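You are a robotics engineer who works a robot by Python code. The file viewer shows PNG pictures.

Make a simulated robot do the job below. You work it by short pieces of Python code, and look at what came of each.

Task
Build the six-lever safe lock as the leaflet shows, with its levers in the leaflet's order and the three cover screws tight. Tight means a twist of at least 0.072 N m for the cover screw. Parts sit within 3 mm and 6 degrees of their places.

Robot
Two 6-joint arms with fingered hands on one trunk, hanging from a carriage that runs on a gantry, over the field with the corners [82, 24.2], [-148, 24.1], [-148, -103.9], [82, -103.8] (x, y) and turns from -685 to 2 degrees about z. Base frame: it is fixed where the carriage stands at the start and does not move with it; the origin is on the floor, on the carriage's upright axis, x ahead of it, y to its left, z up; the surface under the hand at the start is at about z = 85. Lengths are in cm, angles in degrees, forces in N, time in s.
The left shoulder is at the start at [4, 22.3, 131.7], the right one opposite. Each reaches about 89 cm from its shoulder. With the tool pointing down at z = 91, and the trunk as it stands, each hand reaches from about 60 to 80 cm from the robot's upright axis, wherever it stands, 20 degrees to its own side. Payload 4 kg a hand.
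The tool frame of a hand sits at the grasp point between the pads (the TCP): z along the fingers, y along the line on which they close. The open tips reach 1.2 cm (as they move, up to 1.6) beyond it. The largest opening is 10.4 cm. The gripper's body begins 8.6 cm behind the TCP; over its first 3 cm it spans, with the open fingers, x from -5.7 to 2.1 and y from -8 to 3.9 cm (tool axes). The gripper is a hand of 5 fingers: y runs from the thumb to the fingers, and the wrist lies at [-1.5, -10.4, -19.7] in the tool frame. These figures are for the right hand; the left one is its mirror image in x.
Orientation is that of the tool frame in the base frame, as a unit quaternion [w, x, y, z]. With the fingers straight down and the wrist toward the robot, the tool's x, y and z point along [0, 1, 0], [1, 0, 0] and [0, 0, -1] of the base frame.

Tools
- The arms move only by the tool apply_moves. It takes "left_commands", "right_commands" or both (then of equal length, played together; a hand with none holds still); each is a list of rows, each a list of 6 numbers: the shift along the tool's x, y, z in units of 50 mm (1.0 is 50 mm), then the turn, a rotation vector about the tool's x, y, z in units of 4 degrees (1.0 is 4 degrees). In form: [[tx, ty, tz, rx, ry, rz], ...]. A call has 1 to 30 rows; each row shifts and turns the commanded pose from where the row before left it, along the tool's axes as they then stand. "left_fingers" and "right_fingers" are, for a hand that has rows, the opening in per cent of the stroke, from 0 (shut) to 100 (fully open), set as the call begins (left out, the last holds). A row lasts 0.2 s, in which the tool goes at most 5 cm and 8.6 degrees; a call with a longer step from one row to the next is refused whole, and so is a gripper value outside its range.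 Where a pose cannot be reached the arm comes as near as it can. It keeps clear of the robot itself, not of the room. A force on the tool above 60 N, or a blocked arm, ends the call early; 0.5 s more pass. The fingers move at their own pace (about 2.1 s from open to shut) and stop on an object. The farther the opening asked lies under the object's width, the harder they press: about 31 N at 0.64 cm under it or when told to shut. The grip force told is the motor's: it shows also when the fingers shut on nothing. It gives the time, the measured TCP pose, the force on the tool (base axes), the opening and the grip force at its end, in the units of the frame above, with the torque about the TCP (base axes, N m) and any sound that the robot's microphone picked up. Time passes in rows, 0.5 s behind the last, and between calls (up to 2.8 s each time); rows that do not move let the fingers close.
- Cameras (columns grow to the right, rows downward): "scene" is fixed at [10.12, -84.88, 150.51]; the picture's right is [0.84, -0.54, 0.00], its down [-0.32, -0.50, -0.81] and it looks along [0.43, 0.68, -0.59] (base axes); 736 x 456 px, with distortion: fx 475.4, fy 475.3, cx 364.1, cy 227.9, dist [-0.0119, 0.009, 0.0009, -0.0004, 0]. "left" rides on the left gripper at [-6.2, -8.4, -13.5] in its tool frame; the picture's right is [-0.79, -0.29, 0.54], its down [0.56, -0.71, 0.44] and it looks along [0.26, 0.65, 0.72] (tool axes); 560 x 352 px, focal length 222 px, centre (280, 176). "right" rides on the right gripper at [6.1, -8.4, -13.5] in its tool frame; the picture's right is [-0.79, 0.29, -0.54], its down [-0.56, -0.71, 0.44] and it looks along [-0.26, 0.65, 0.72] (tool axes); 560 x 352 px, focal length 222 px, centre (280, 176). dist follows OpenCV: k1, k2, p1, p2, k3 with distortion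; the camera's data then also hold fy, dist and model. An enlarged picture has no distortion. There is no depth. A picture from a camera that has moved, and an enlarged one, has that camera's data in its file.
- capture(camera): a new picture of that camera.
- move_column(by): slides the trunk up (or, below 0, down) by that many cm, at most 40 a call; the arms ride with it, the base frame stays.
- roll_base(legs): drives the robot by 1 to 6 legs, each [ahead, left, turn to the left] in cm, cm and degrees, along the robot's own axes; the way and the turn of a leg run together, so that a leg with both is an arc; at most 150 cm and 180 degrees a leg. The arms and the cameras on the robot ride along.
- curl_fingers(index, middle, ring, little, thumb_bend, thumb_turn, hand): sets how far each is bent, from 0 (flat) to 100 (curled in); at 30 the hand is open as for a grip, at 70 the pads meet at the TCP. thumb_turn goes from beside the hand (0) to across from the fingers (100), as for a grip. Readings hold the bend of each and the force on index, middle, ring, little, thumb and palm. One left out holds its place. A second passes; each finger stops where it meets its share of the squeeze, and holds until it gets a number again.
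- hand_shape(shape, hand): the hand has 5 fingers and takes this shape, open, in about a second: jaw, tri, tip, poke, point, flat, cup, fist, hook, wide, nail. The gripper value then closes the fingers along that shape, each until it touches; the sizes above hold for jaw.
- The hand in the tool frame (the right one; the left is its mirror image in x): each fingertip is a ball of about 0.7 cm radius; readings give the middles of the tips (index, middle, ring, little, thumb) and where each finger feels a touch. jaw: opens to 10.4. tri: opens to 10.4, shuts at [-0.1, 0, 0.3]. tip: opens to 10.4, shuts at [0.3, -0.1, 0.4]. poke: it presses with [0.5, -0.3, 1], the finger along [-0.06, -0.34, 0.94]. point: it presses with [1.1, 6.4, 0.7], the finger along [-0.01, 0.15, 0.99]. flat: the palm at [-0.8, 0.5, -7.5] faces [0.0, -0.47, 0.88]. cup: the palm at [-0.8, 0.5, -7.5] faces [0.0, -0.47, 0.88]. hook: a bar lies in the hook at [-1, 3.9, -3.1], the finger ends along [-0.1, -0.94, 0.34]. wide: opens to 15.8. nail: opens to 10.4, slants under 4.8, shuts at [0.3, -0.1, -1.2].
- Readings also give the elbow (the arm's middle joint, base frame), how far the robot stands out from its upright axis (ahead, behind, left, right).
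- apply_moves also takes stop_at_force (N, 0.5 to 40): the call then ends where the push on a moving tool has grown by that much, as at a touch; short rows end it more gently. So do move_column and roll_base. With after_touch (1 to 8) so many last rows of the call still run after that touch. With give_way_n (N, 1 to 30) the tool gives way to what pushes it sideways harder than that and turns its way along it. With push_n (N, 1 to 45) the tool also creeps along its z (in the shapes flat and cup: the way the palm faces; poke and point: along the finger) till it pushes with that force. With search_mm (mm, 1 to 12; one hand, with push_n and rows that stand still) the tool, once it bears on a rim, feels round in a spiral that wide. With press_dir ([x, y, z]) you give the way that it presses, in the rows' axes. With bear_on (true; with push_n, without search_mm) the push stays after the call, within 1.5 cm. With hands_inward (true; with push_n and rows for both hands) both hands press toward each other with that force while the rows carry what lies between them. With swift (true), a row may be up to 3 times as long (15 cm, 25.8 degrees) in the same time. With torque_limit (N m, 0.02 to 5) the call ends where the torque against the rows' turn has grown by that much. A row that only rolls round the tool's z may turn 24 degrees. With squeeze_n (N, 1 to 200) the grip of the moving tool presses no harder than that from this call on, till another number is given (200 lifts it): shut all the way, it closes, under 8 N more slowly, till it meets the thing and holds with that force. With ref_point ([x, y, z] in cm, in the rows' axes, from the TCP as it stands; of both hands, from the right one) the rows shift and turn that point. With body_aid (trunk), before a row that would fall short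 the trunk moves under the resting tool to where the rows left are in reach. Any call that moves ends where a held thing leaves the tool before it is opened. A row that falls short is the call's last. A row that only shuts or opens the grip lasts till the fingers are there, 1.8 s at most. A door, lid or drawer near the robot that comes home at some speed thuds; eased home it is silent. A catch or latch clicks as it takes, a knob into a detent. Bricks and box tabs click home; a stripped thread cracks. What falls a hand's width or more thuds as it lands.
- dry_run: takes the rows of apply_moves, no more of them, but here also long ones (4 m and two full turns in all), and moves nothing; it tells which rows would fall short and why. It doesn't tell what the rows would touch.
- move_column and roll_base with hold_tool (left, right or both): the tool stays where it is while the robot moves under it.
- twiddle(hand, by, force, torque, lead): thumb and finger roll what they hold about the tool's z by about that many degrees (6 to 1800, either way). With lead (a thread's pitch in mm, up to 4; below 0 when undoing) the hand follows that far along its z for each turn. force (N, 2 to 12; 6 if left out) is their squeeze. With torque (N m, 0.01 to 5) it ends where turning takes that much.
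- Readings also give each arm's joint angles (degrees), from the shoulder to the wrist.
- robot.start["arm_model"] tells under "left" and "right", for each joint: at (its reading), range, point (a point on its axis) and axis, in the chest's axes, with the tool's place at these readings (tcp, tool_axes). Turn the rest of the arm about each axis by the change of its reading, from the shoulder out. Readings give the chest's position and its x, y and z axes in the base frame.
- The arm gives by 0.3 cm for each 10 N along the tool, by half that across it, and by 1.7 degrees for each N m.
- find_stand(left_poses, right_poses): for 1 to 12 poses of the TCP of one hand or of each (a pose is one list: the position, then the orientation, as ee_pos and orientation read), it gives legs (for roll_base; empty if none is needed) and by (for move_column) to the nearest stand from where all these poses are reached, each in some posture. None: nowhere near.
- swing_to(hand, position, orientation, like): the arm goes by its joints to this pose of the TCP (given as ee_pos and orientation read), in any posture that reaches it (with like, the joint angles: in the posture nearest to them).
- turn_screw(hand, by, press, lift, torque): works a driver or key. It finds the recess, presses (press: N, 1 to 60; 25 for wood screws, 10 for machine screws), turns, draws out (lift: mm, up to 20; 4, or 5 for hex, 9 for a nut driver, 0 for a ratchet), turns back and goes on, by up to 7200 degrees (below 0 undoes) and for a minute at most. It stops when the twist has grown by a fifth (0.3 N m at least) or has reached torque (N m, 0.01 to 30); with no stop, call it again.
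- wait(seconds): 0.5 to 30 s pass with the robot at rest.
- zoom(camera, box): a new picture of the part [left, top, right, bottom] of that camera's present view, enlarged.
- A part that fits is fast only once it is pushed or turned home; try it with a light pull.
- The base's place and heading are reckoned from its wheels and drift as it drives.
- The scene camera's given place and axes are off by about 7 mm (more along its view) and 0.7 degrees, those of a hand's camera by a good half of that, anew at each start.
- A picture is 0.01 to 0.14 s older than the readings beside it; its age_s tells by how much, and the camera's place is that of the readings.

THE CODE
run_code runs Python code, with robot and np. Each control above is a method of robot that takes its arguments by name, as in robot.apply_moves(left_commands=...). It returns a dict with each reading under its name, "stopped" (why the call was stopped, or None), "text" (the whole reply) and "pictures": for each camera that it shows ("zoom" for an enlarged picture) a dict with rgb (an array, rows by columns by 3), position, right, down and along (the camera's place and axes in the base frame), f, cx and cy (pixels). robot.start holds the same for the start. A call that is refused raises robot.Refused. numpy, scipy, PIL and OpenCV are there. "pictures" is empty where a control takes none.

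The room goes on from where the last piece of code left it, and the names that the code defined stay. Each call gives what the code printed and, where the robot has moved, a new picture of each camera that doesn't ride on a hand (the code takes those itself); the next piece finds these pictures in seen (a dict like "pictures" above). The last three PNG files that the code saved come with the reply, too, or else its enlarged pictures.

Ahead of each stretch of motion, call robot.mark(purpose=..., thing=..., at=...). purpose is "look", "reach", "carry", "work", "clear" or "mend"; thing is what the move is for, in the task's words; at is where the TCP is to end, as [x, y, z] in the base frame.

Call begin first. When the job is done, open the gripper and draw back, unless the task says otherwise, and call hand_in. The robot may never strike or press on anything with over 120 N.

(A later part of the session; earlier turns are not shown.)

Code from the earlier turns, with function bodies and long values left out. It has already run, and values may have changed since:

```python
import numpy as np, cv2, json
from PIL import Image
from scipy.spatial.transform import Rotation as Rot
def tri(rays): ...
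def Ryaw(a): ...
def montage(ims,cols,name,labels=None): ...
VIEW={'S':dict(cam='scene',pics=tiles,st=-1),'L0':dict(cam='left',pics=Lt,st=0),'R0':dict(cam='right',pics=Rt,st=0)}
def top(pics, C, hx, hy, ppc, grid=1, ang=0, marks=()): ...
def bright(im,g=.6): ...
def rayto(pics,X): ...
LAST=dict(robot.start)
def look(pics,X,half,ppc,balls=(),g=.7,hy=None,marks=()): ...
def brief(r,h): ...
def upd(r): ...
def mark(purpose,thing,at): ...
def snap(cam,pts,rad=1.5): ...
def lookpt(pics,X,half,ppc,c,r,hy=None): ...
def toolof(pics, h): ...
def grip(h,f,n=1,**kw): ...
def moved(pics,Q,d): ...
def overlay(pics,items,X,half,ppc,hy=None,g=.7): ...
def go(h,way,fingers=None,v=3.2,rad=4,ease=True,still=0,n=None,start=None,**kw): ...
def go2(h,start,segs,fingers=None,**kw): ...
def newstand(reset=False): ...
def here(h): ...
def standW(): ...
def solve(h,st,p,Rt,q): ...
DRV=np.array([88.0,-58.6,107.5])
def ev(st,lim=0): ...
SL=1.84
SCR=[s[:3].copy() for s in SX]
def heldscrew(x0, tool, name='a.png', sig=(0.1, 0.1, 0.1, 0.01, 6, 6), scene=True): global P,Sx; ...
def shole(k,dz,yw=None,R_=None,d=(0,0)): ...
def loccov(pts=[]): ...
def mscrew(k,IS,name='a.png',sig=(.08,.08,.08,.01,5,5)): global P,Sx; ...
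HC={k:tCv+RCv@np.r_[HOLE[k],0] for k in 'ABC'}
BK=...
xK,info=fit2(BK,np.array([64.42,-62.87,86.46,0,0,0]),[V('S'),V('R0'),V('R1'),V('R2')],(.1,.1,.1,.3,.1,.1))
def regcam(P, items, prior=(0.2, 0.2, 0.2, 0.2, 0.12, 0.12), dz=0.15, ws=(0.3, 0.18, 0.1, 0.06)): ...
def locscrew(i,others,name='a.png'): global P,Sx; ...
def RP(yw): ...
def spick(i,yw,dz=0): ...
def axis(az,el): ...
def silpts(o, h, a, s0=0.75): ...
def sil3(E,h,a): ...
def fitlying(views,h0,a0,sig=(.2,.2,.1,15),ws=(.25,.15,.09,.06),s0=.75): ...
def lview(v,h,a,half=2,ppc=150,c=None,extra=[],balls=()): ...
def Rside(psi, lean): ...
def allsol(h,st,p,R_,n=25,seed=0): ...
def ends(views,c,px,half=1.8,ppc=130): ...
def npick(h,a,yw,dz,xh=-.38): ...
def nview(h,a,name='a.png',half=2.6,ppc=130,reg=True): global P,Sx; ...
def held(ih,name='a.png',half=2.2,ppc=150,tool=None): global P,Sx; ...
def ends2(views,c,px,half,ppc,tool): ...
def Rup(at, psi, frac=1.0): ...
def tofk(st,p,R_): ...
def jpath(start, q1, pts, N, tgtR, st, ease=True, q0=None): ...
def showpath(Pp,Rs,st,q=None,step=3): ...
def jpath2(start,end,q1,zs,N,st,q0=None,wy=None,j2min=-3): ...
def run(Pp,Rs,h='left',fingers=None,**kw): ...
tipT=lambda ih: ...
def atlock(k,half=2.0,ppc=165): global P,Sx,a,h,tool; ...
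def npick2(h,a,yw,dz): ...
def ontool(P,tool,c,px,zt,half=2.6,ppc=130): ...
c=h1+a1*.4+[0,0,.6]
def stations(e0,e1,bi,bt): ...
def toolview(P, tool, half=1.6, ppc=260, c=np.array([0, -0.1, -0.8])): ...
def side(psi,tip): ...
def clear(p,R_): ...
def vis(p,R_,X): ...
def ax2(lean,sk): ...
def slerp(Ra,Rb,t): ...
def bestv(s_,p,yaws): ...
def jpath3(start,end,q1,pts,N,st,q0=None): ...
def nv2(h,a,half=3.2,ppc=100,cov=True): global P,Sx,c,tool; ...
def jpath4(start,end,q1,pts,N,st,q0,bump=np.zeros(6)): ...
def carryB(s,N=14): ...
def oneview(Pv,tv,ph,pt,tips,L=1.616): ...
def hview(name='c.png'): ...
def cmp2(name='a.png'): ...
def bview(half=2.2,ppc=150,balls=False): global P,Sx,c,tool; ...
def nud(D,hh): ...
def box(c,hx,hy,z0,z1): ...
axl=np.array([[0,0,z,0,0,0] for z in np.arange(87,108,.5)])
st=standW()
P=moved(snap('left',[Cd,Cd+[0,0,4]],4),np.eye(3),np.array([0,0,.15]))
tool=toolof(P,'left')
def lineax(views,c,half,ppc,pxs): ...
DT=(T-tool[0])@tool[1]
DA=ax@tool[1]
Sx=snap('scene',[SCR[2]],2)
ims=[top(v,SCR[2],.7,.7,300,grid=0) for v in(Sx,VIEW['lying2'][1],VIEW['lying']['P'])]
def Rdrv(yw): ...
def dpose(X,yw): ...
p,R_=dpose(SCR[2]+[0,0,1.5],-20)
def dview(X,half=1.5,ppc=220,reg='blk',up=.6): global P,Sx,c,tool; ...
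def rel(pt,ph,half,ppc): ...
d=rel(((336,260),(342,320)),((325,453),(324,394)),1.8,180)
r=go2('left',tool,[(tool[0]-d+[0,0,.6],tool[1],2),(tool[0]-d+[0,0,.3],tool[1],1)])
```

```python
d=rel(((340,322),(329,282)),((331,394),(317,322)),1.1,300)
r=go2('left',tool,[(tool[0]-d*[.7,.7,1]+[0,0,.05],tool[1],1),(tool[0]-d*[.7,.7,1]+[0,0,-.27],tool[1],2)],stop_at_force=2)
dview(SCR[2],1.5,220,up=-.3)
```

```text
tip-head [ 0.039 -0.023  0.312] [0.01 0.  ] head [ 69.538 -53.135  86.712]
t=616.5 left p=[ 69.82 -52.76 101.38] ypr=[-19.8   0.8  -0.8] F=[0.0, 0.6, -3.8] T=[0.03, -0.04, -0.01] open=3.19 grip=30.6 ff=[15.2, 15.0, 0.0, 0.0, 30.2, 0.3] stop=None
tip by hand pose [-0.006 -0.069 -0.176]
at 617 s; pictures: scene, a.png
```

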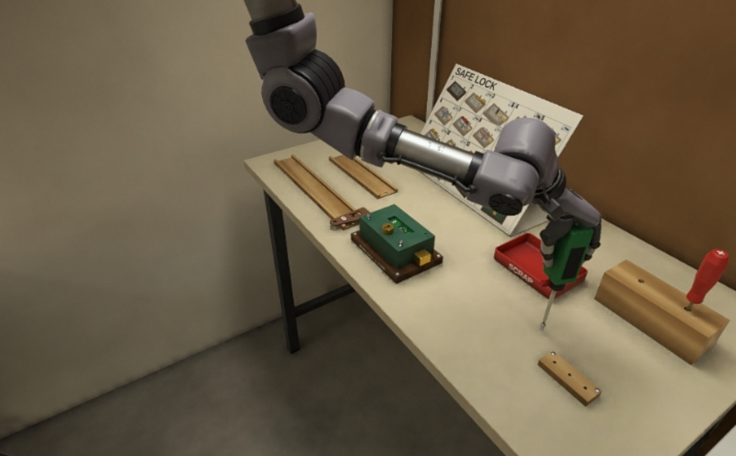

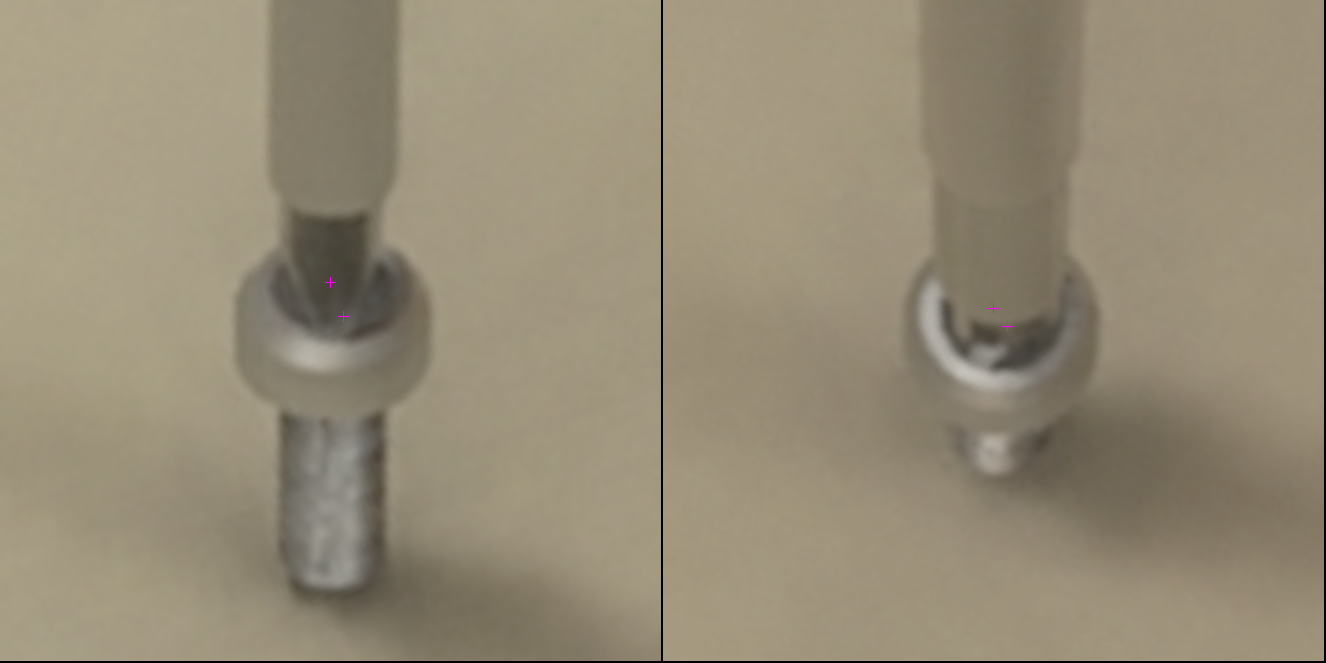

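```python
mark('work','cover screw',tool[0]-[0,0,.15])
r=go2('left',tool,[(tool[0]+[0,0,-.18],tool[1],2)],stop_at_force=1.5)
Sx0=snap('scene',[SCR[2]],3);im0=look(Sx0,SCR[2]-[0,0,.2],1.6,200)
mark('carry','cover screw',tool[0]+[0,0,.8])
r=go2('left',tool,[(tool[0]+[0,0,.25],tool[1],1),(tool[0]+[0,0,.9],tool[1],2)])
Sx=snap('scene',[SCR[2]],3);montage([im0,look(Sx,SCR[2]-[0,0,.2],1.6,200)],2,'a.png')
```

```text
t=617.2 left p=[ 69.81 -52.66 101.26] ypr=[-19.8   0.8  -0.8] F=[0.6, 1.1, -2.6] T=[0.0, -0.03, 0.0] open=3.19 grip=31.3 ff=[15.3, 14.7, 0.0, 0.0, 29.9, 0.2] stop=None
t=618.4 left p=[ 69.77 -52.68 102.19] ypr=[-19.8   0.8  -0.8] F=[0.2, 0.2, -2.3] T=[-0.01, 0.01, 0.0] open=3.14 grip=31.3 ff=[15.2, 15.3, 0.1, 0.0, 30.7, 0.2] stop=None
at 618 s; pictures: scene, a.png
```

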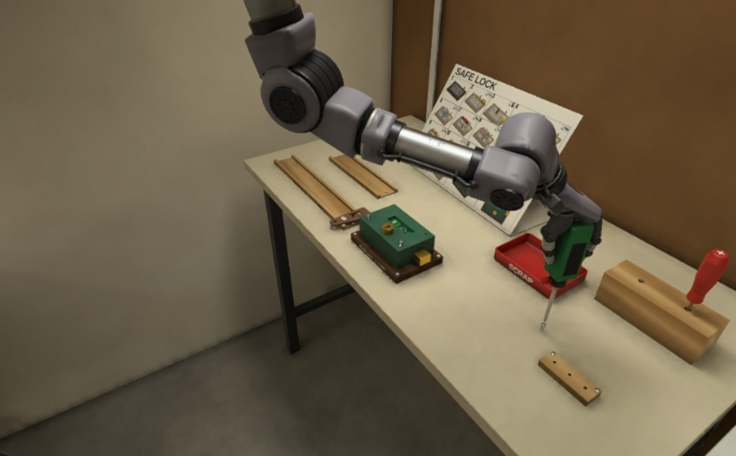

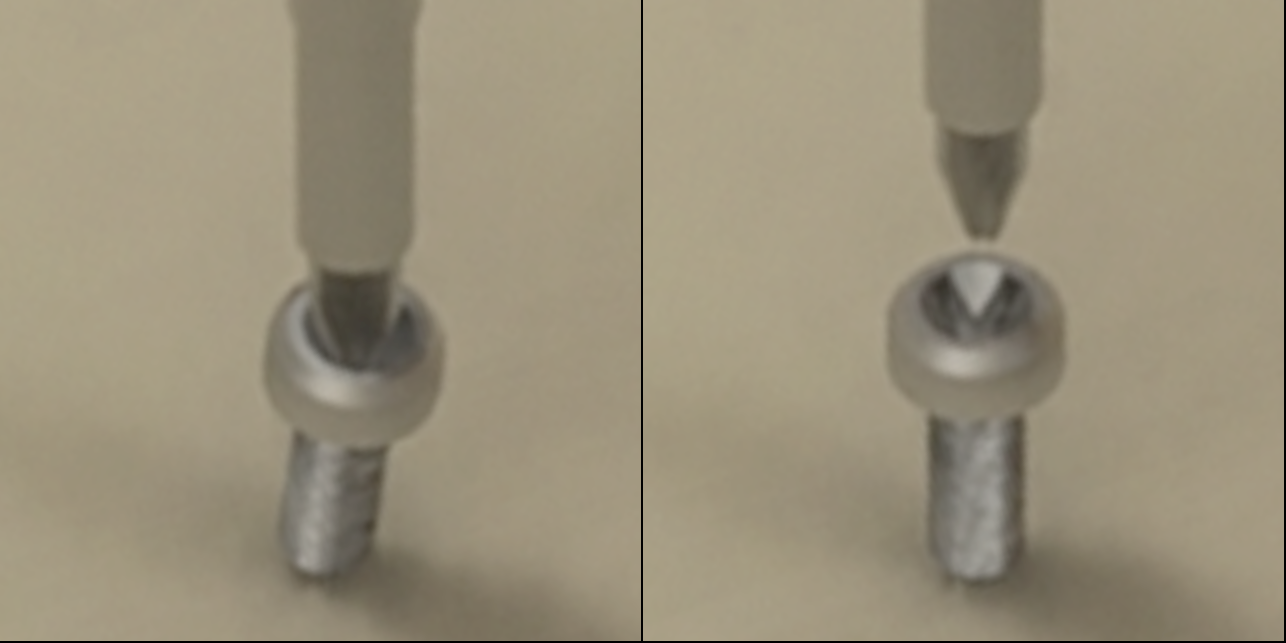

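```python
HOLE=np.array([88.0,-58.6,92.0])
p,R_=dpose(HOLE+[0,0,6.3],0);print(solve('left',st,p,R_,np.array([46,12,31,-22,-54,57.])))
mark('carry','electric driver',p-[0,0,12.7])
s=here('left');r=go('left',[(s[0]+[.3,0,5],s[1],-20),(p+[-5,1.5,1],Rdrv(-4),-4),(p,R_,0)],start=s,v=2.8,rad=4)
def hview2(half=4.5,ppc=72,z=95):
    global P,Sx,tool,c
    c=np.r_[HOLE[:2],z];P=moved(snap('left',[c,HOLE],3),np.eye(3),np.array([0,0,.15]));tool=toolof(P,'left');Sx=snap('scene',[c],5);T=tool[0]+tool[1]@DT
    print('tip',T-HOLE,'axis',tool[1]@DA);montage([look(v,c,half,ppc,marks=[T,HOLE,np.r_[T[:2],92]]) for v in(Sx,P)],2,'a.png')
hview2()
```

```text
(array([ 47.567,  12.67 ,  25.474, -22.706, -49.86 ,  58.843]), np.float64(23.474108376897362))
t=621.3 left p=[ 88.11 -58.18 113.07] ypr=[-0.2  0.3 -0.3] F=[-0.3, -0.3, -4.0] T=[0.02, 0.04, 0.0] open=3.11 grip=31.1 ff=[14.7, 16.0, 0.0, 0.1, 30.8, 0.0] stop=None

tip [ 0.081 -0.052  6.324] axis [ 0.003  0.001 -1.   ]
at 621 s; pictures: scene, a.png
```

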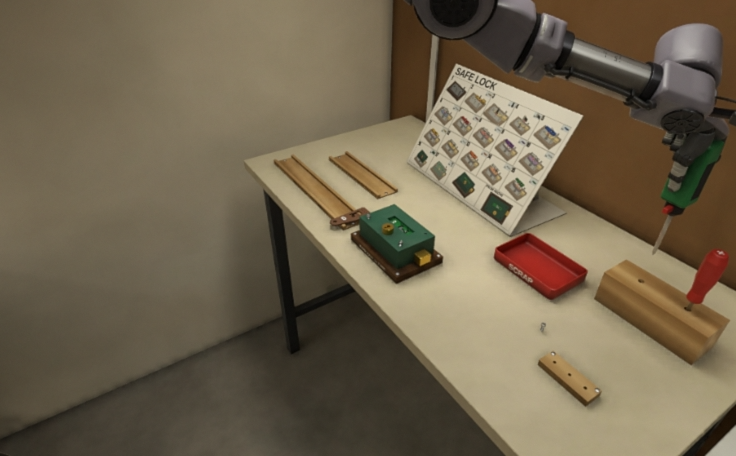

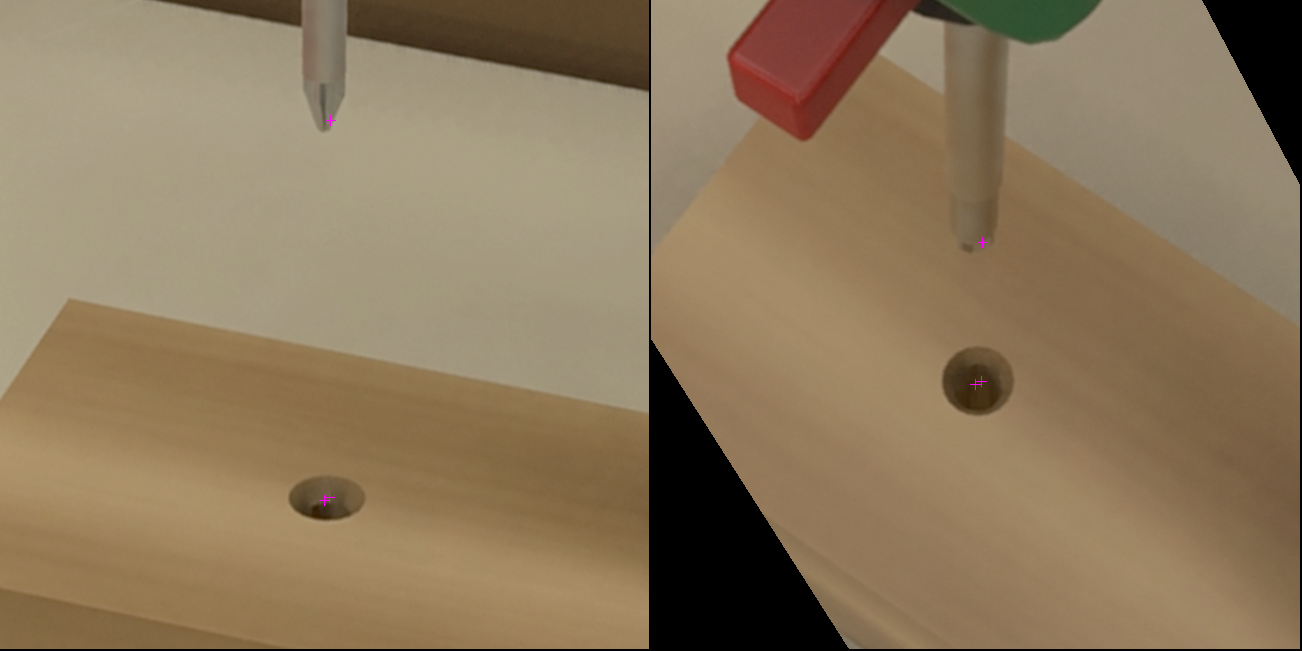

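```python
r=upd(robot.move_column(by=-12.1));brief(r,'left');newstand();st=standW()
if not r['stopped']:
    s=here('left');r=go2('left',s,[(s[0]+[0,0,-.9],s[1],3)],stop_at_force=3)
    z0=r['left_ee_pos'][2]
    if z0<100.75:
        mark('clear','electric driver',[88,-58.3,110]);r=grip('left',60,2)
        s=here('left');r=go2('left',s,[(s[0]+[0,.1,1],s[1],1),(s[0]+[0,.15,9.3],s[1],4)])
Cd=np.array([88,-58.6,101.]);Sx=snap('scene',[Cd,Cd+[0,0,6],Cd-[0,0,7]],6)
Image.fromarray(overlay(Sx,[box(DRV[:2],2,2,97.1,107.5),(axl,np.r_[DRV[:2],0,0,0,0])],Cd,8,42,hy=11)).save('a.png');print(st)
```

```text
t=623.4 left p=[ 88.06 -58.22 100.97] ypr=[-0.2  0.3 -0.3] F=[-0.2, -0.2, -3.1] T=[0.0, -0.01, -0.02] open=3.11 grip=31.2 ff=[15.1, 16.0, 0.1, 0.0, 30.8, 0.1] stop=None
t=624.6 left p=[ 88.12 -58.16 100.44] ypr=[-0.3  0.5 -0.5] F=[-0.3, 0.3, -2.1] T=[0.01, -0.04, 0.0] open=3.09 grip=31.0 ff=[15.7, 15.3, 0.0, 0.0, 30.9, 0.1] stop=stopped in row 3 (left hand): the force on the tool changed by as much as was asked; the commanded pose now lies on the row's line, as far along as the tool got
stopped in row 3 (left hand): the force on the tool changed by as much as was asked; the commanded pose now lies on the row's line, as far along as the tool got
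t=626.4 left p=[ 88.29 -58.18 100.31] ypr=[-0.3  0.4 -0.4] F=[0.2, 0.5, -0.1] T=[-0.02, -0.03, 0.01] open=6.36 grip=0.0 ff=[0.0, 0.0, 0.0, 0.0, 0.1, 0.0] stop=None
tips [[-0.95, 3.84, 0.4], [0.97, 3.82, 0.4], [2.65, -0.66, -5.58], [4.21, -0.93, -6.21], [0.04, -3.85, 0.29]]
t=627.7 left p=[ 88.12 -58.08 109.73] ypr=[-0.2  0.4 -0.4] F=[-0.2, 1.3, 0.1] T=[0.0, -0.02, 0.01] open=6.34 grip=0.0 ff=[0.1, 0.1, 0.0, 0.1, 0.0, 0.1] stop=None
[  9.992 -32.177 -55.043 149.49 ]
at 628 s; pictures: scene, a.png
```

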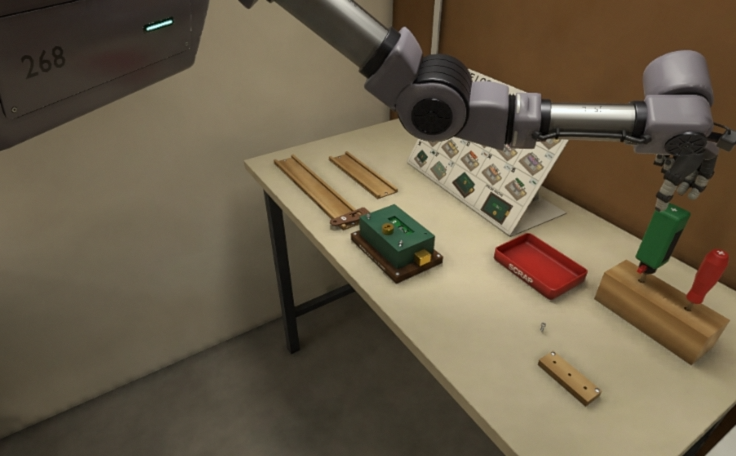

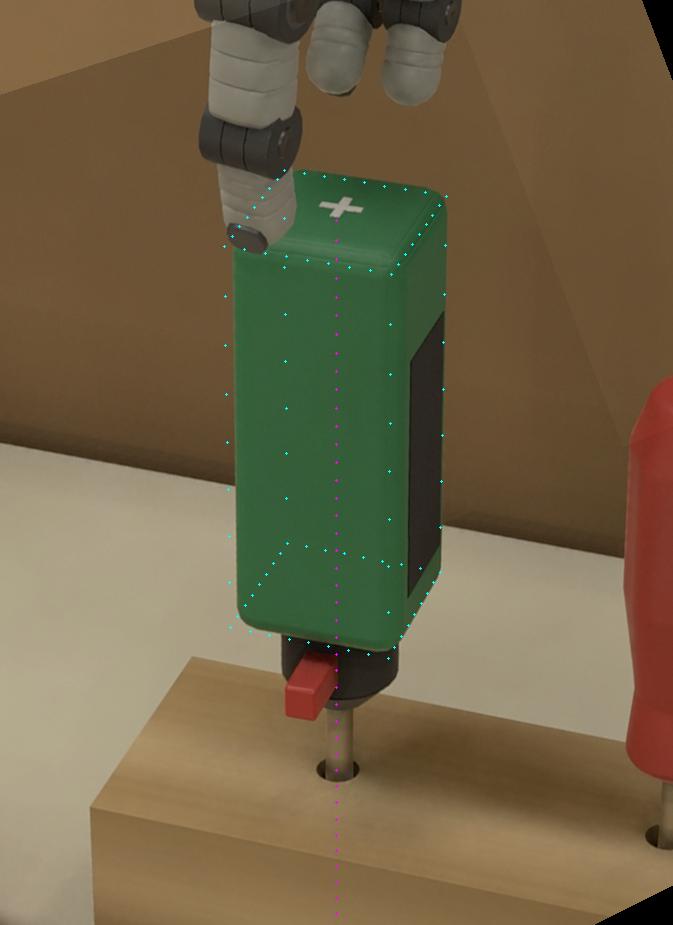

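```python
PIN3=np.array([.17,.14,.36])
for yw in(-55,-45,-35,-25):print(yw,[solve('left',st,p,Ryaw(yw),np.array([-15,11,90,0,-45,yw+60.])) for p in(SCR[2],HC['C']+[0,0,1.3])])
R3=Ryaw(-45);p=SCR[2]+[0,0,-.28]-R3@PIN3;mark('reach','cover screw',p)
s=here('left');r=go('left',[(s[0]+[-6,1.2,0],Ryaw(-6),-6),(p+[2,-.5,7],Ryaw(-40),-40),(p+[0,0,1.7],R3,-45)],start=s,v=3,rad=5,fingers=19,squeeze_n=3)
print(r['left_fingertips'])
def tview(H,half=2.2,ppc=150,reg=True):
    global P,Sx,tool,c
    P=snap('left',[H]+[xK[:3]+[0,y,0] for y in(-3.5,0,3.5)],2.5)
    P=regcam(P,[(None,np.r_[H,0,0,0]),(BK,xK)]) if reg else moved(P,np.eye(3),np.array([0,0,.15]))
    tool=toolof(P,'left');Sx=snap('scene',[H],4);c=H+[0,0,.1]
    W=[tool[0]+tool[1]@np.array(b) for b in np.array(LAST['left_fingertips'])[[0,1,4]]];print('head top in tool',(H-tool[0])@tool[1])
    montage([lview(v,H,np.array([0,0,-1.]),half,ppc,c=c,balls=list(zip(W,(.72,.72,.78)))) for v in(Sx,P)],2,'a.png')
tview(SCR[2],3,110)
```

```text
-55 [(array([  8.48 ,  11.395,  68.672,  15.394, -40.704,  -6.256]), np.float64(21.39459191611968)), (array([-46.788,  47.307, 103.747,  14.492, -18.529,  33.405]), np.float64(19.21217950114255))]
-45 [(array([  8.053,   9.108,  67.792,   3.132, -39.465,   9.97 ]), np.float64(19.107892534518328)), (array([-45.966,  43.813, 103.726,   1.995, -23.282,  49.574]), np.float64(20.03422546233233))]
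-35 [(array([  8.246,   7.048,  66.025,  -8.773, -39.797,  26.219]), np.float64(17.048091437362192)), (array([-44.666,  40.449, 104.408,  -5.339, -29.816,  60.638]), np.float64(21.33449676874414))]
-25 [(array([  9.016,   5.261,  63.694, -19.267, -41.803,  41.591]), np.float64(15.26134120833117)), (array([-42.817,  36.931, 105.304,  -9.65 , -37.3  ,  68.362]), np.float64(23.182764038001572))]
t=631.0 left p=[ 69.1  -53.25  88.69] ypr=[-45.2   0.2   0.1] F=[-0.4, 1.0, 1.3] T=[0.0, 0.0, -0.06] open=2.02 grip=0.1 ff=[0.0, 0.1, 0.0, 0.0, 0.0, 0.0] stop=None

[[-0.7, 1.66, 0.37], [0.98, 1.69, 0.35], [2.6, -0.7, -5.51], [4.2, -0.95, -6.17], [-0.05, -1.87, 0.26]]
cam [-0.11 -0.01  0.21  0.    0.    0.13] sd [0.04 0.03 0.03 0.07 0.11 0.09] [(44, 35), (124, 124)]
head top in tool [0.235 0.279 1.977]
at 631 s; pictures: scene, a.png
```

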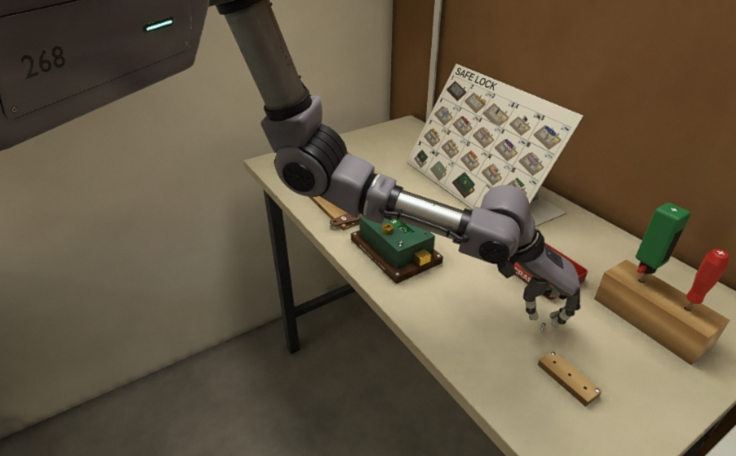

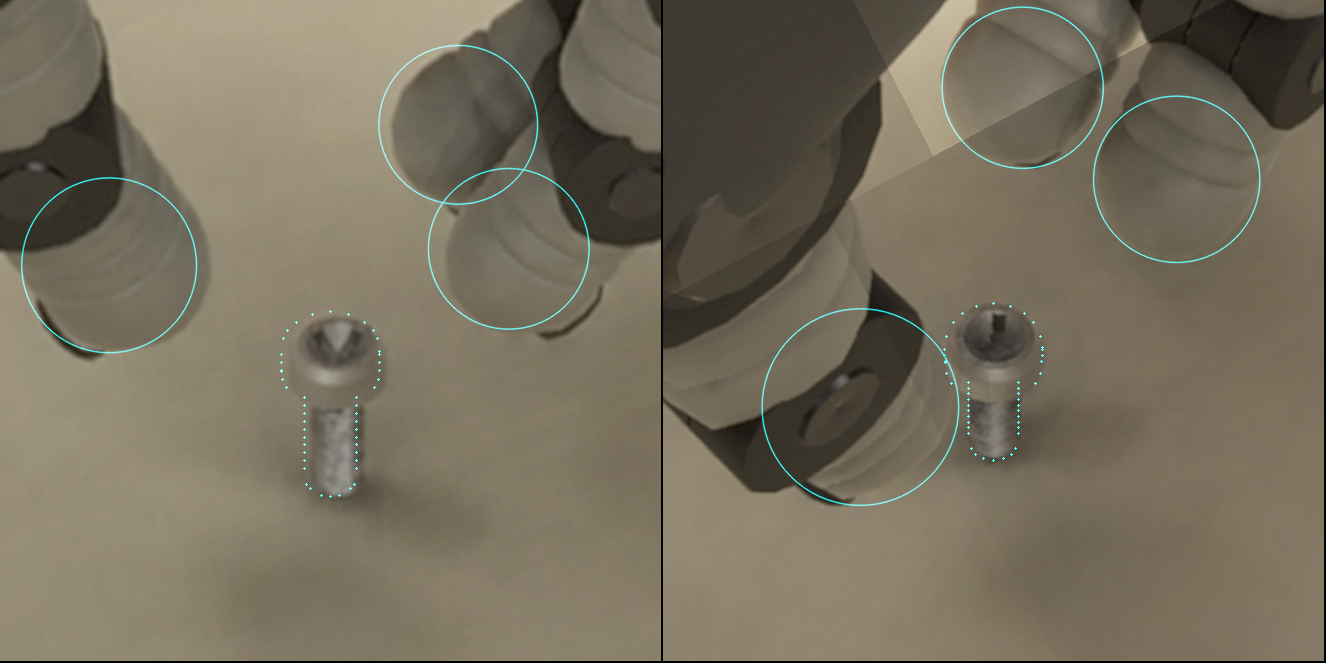

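```python
SCR[2]=SCR[2]+[.01,-.06,0]
d=tool[1]@np.array([.105,.13,1.85]);r=go2('left',tool,[(tool[0]+d*[1,1,.6],tool[1],2),(tool[0]+d,tool[1],2)])
tview(SCR[2],2,165)
```

```text
t=632.1 left p=[ 69.29 -53.18  86.76] ypr=[-45.1   0.3  -0.1] F=[-0.1, -0.7, -0.8] T=[0.02, 0.0, -0.02] open=2.02 grip=0.0 ff=[0.2, 0.0, 0.0, 0.0, 0.0, 0.0] stop=None
cam [-0.02 -0.12  0.21 -0.13 -0.03  0.13] sd [0.03 0.03 0.03 0.07 0.11 0.08] [(44, 38), (124, 124)]
head top in tool [0.074 0.193 0.06 ]
at 632 s; pictures: scene, a.png
```

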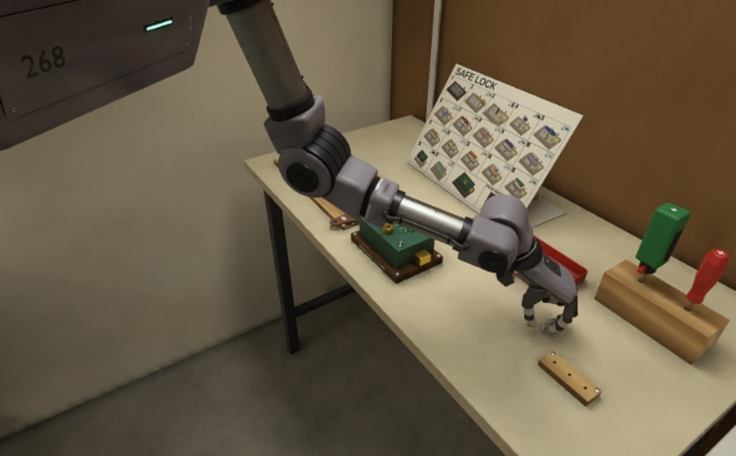

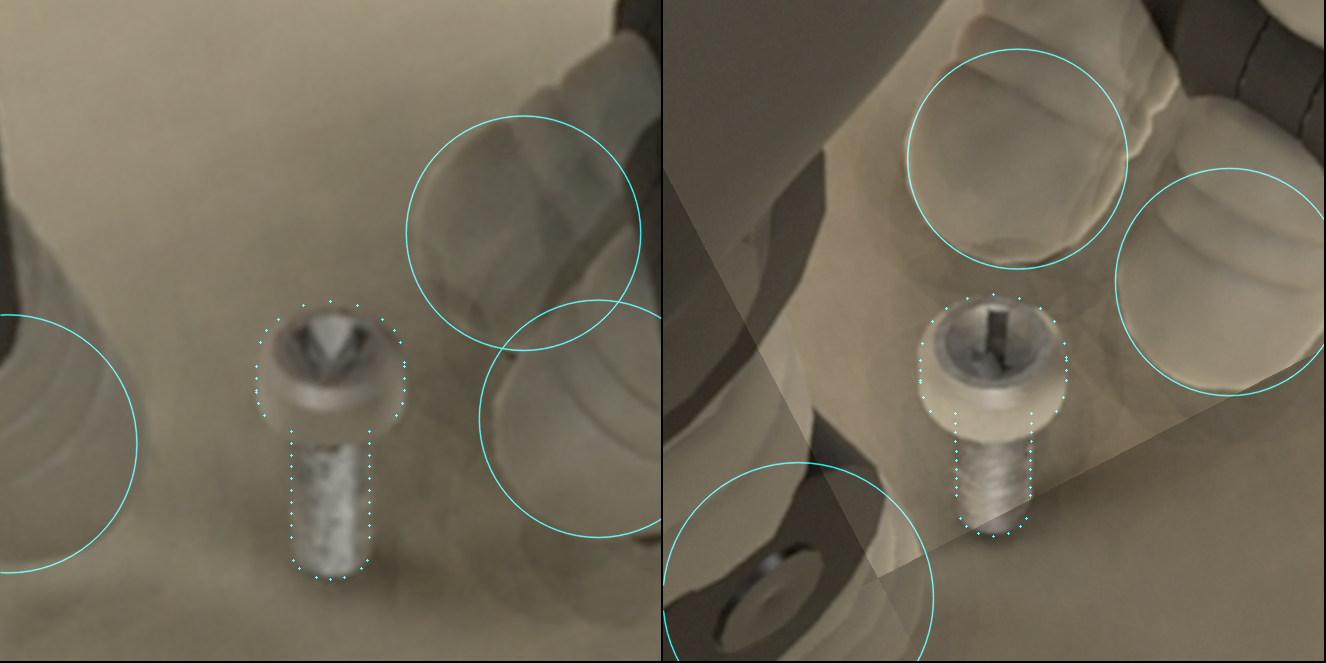

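```python
mark('work','cover screw',tool[0])
r=grip('left',0,5,squeeze_n=2.5);print(r.get('left_touch'))
tview(SCR[2],2,165)
```

```text
t=633.9 left p=[ 69.31 -53.19  86.8 ] ypr=[-45.1   0.4   0. ] F=[0.8, 0.8, -1.0] T=[0.01, 0.04, -0.02] open=0.31 grip=2.2 ff=[1.1, 1.3, 0.0, 0.0, 1.7, 0.0] stop=None
tips [[-0.57, 0.71, 0.41], [1.05, 0.75, 0.39], [2.62, -0.61, -5.91], [4.19, -1.01, -6.55], [0.01, -1.03, 0.36]]
[[-0.16, 0.37, 0.39], [0.59, 0.38, 0.25], None, None, [0.21, -0.44, 0.23]]
cam [-0.01 -0.13  0.15 -0.13 -0.03 -0.02] sd [0.03 0.03 0.03 0.08 0.11 0.08] [(34, 28), (124, 117)]
head top in tool [0.087 0.128 0.027]
at 634 s; pictures: scene, a.png
```

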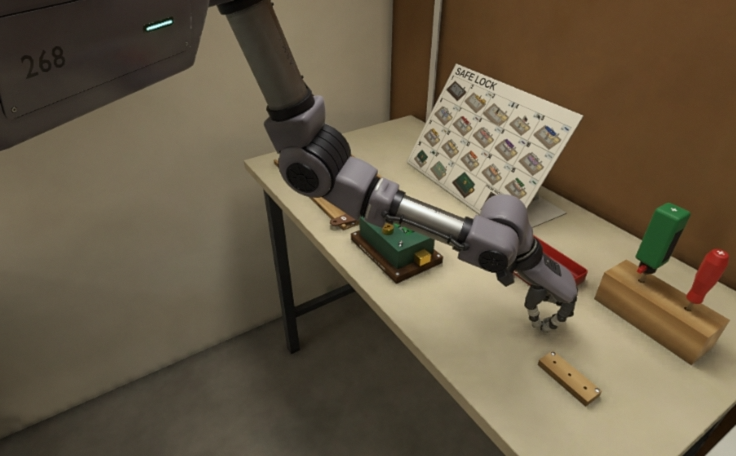

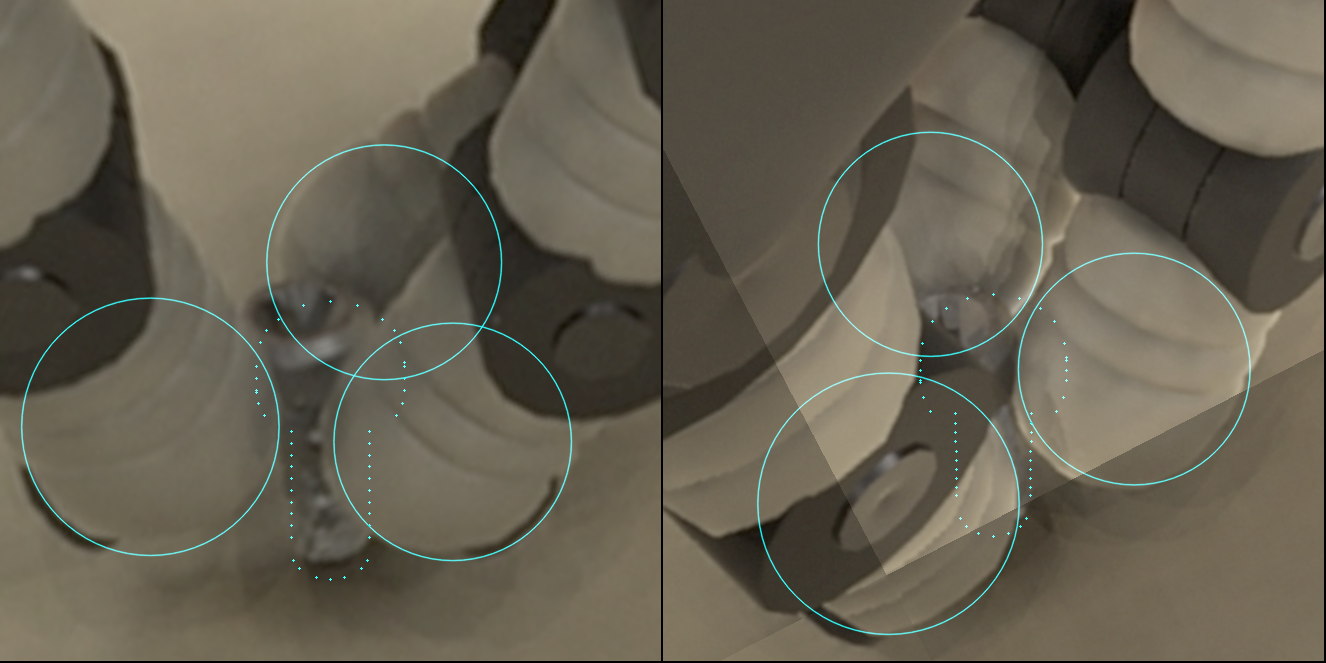

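```python
ih=(np.array([.24,-.02,-.14]),np.array([-.06,.1,1.])/np.linalg.norm([-.06,.1,1.]))
R3=Ryaw(-40);p=HC['C']+[0,0,.8]-R3@tipT(ih);mark('carry','cover screw',p-[0,0,1.2])
r=go('left',[(tool[0]+[0,.3,3.5],tool[1],-45),(np.array([66.3,-38,96.5]),Ryaw(-42),-42),(p+[0,-.6,1.8],R3,-40),(p,R3,-40)],start=tool,v=3.2,rad=3,squeeze_n=2.5)
print(r['left_fingertips'],r.get('left_touch'))
def cview(half=2,ppc=165):
    global P,Sx,tool,c
    P,tool=loccov([HC['C'],HC['C']+[0,0,2]]);Sx=snap('scene',[HC['C']],4);c=HC['C']+[0,0,1]
    W=[tool[0]+tool[1]@np.array(b) for b in np.array(LAST['left_fingertips'])[[0,1,4]]];print('tip-hole',tool[0]+tool[1]@tipT(ih)-HC['C'])
    ring=np.array([[.31*np.cos(t),.31*np.sin(t),0,0,0,0] for t in np.arange(24)*np.pi/12])
    montage([lview(v,tool[0]+tool[1]@ih[0],tool[1]@ih[1],half,ppc,c=c,extra=[(ring,np.r_[HC['C'],0,0,0])],balls=list(zip(W,(.72,.72,.78)))) for v in(Sx,P)],2,'a.png')
cview()
```

```text
t=637.2 left p=[ 63.84 -25.37  94.49] ypr=[-40.2  -0.2   0.1] F=[-0.4, 0.4, 0.5] T=[-0.01, 0.01, 0.01] open=0.44 grip=1.9 ff=[0.7, 1.4, 0.0, 0.0, 1.5, 0.0] stop=None

[[-0.57, 0.71, 0.41], [1.05, 0.75, 0.39], [2.54, -0.66, -5.97], [4.16, -0.86, -6.67], [0.07, -0.98, 0.16]] [[-0.12, 0.2, 0.31], [0.57, 0.42, 0.27], None, None, [0.25, -0.35, 0.22]]
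localise [ 0.067  0.084 -0.158 -0.04  -0.001  0.006] {'n': 131, 'inl': 109, 'med': 0.013, 'sd': array([0.03, 0.01, 0.04, 0.12, 0.11, 0.12])}
tip-hole [-0.067 -0.095  0.891]
at 637 s; pictures: scene, a.png
```

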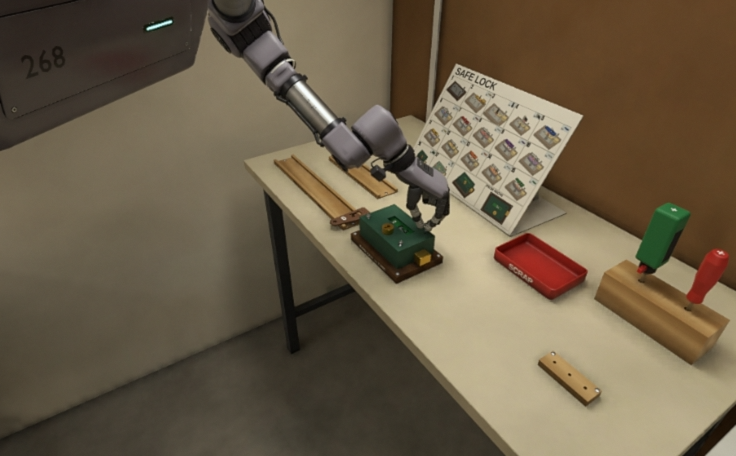

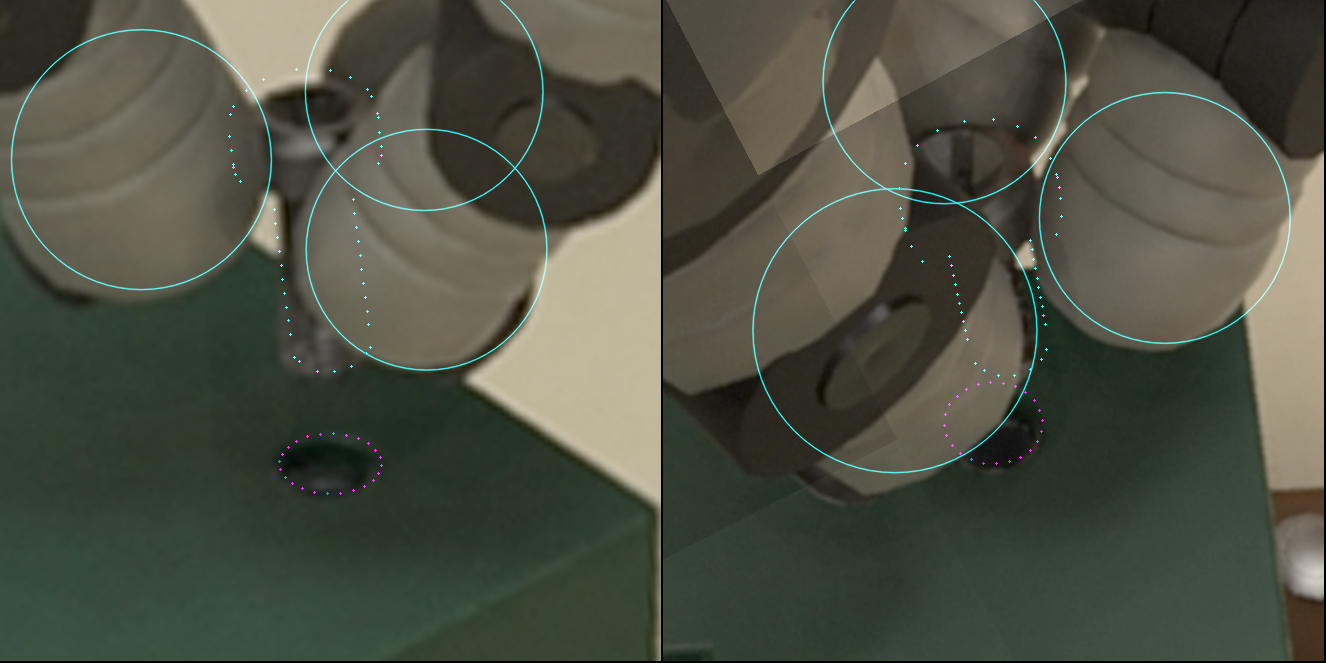

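```python
T=HC['C']+[-.11,-.02,.87];H=tool[0]+tool[1]@(ih[0]+[0,0,.03]);aa=(T-H)/np.linalg.norm(T-H);ih=((T-SL*aa-tool[0])@tool[1],aa@tool[1]);print(ih)
r=go2('left',tool,[(tool[0]+[.11,.02,-.4],tool[1],1),(tool[0]+[.11,.02,-.76],tool[1],1)],squeeze_n=2.5);print(r.get('left_touch'))
cview(1.5,220)
```

```text
(array([ 0.241, -0.021, -0.127]), array([-0.044,  0.056,  0.997]))
t=638.0 left p=[ 63.93 -25.28  93.59] ypr=[-39.8  -0.3   0.1] F=[0.5, -0.2, -0.3] T=[0.01, -0.01, -0.01] open=0.33 grip=2.6 ff=[0.8, 1.2, 0.0, 0.0, 1.4, 0.0] stop=None
[[-0.08, 0.19, 0.39], [0.57, 0.33, 0.32], None, None, [0.22, -0.33, 0.28]]
localise [ 0.144  0.112 -0.148  0.055 -0.009  0.006] {'n': 131, 'inl': 105, 'med': 0.013, 'sd': array([0.03, 0.01, 0.04, 0.12, 0.11, 0.12])}
tip-hole [0.026 0.031 0.075]
at 638 s; pictures: scene, a.png
```

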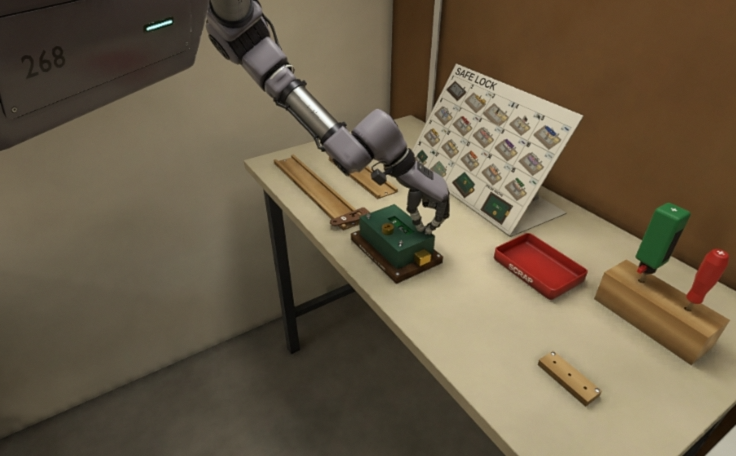

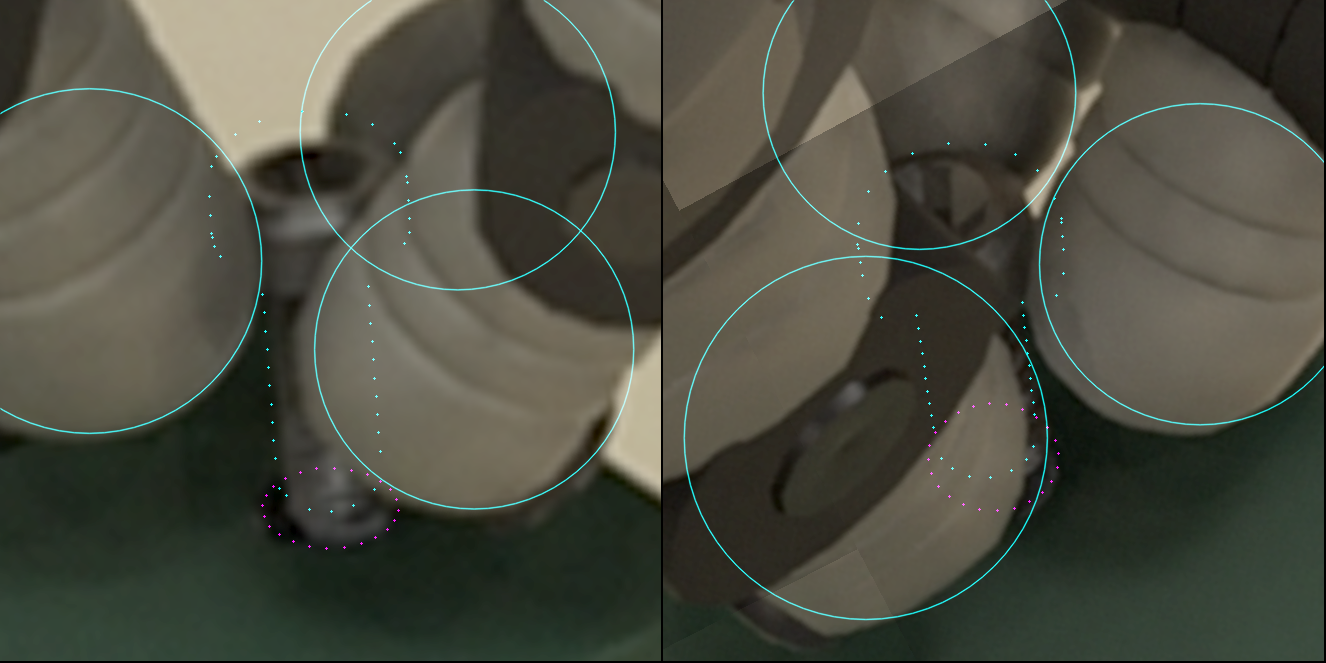

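```python
r=go2('left',tool,[(tool[0]+[-.02,.02,-.45],tool[1],2)],squeeze_n=2.5,stop_at_force=2);print(r.get('left_touch'))
Sx0=snap('scene',[HC['C']],3);Image.fromarray(look(Sx0,HC['C']+[0,0,1],1.5,220,marks=[HC['C']])).save('b.png')
cview(1.5,220)
```

```text
t=638.7 left p=[ 63.96 -25.44  93.1 ] ypr=[-39.7  -0.3   0.1] F=[-1.1, 0.2, 0.5] T=[0.0, 0.01, 0.0] open=0.33 grip=2.0 ff=[0.5, 1.1, 0.0, 0.0, 1.4, 0.0] stop=None
[[-0.08, 0.21, 0.16], [0.65, 0.32, 0.2], None, None, [0.17, -0.41, 0.18]]
localise [ 0.13   0.101 -0.092 -0.043 -0.008  0.009] {'n': 126, 'inl': 99, 'med': 0.013, 'sd': array([0.03, 0.01, 0.04, 0.13, 0.11, 0.11])}
tip-hole [ 0.024 -0.001 -0.339]
at 639 s; pictures: scene, b.png, a.png
```

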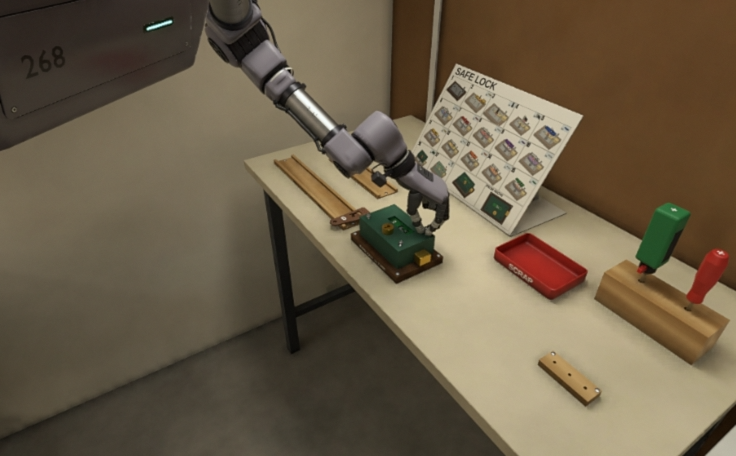

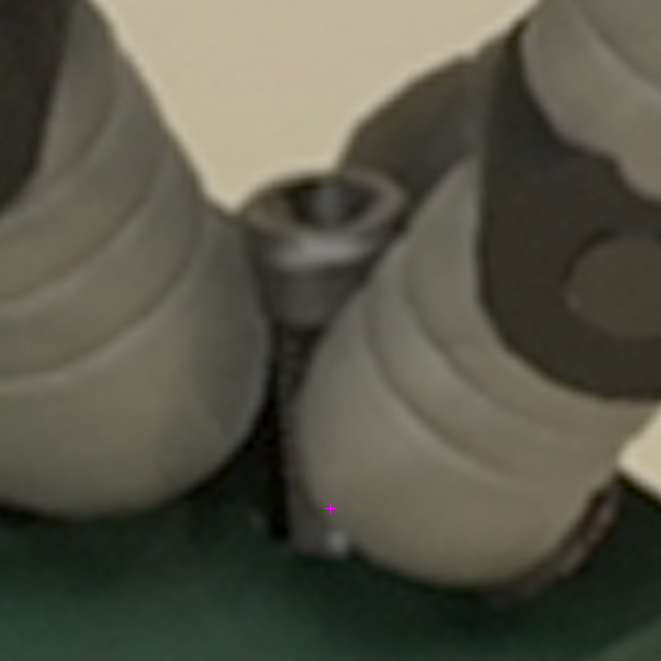

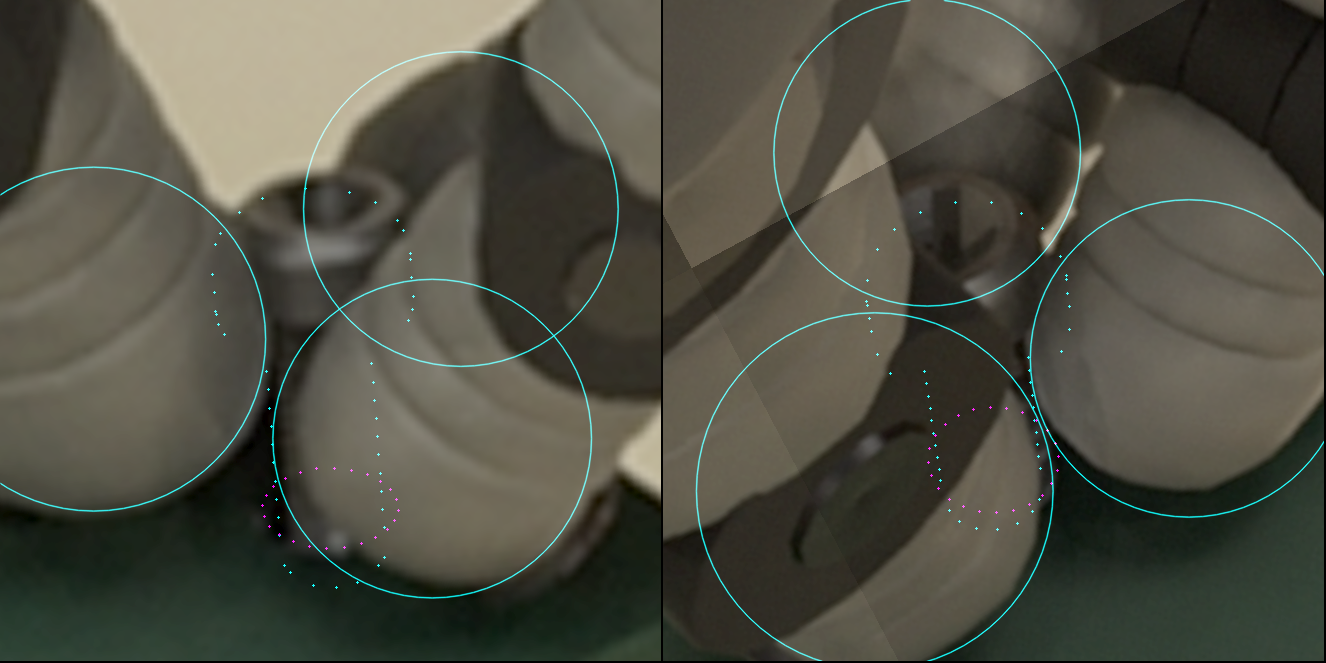

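```python
r=go2('left',tool,[(tool[0]+[-.05,-.08,0],tool[1],2),(tool[0]+[-.05,-.08,0],tool[1],1)],fingers=13);print(r['left_fingertips'],r.get('left_touch'))
cview(1.5,220)
```

```text
t=640.3 left p=[ 63.83 -25.45  93.09] ypr=[-39.7  -0.3   0.1] F=[-0.5, 0.0, 0.5] T=[0.01, 0.02, 0.0] open=1.47 grip=0.0 ff=[0.0, 0.0, 0.0, 0.0, 0.1, 0.0] stop=None
[[-0.72, 1.45, 0.34], [1.03, 1.26, 0.44], [2.59, -0.73, -5.57], [4.14, -0.95, -6.2], [-0.03, -1.49, 0.26]] None
localise [ 0.12   0.064 -0.116  0.06  -0.03   0.01 ] {'n': 130, 'inl': 102, 'med': 0.015, 'sd': array([0.03, 0.01, 0.04, 0.12, 0.11, 0.11])}
tip-hole [-0.033 -0.065 -0.369]
at 640 s; pictures: scene, a.png
```

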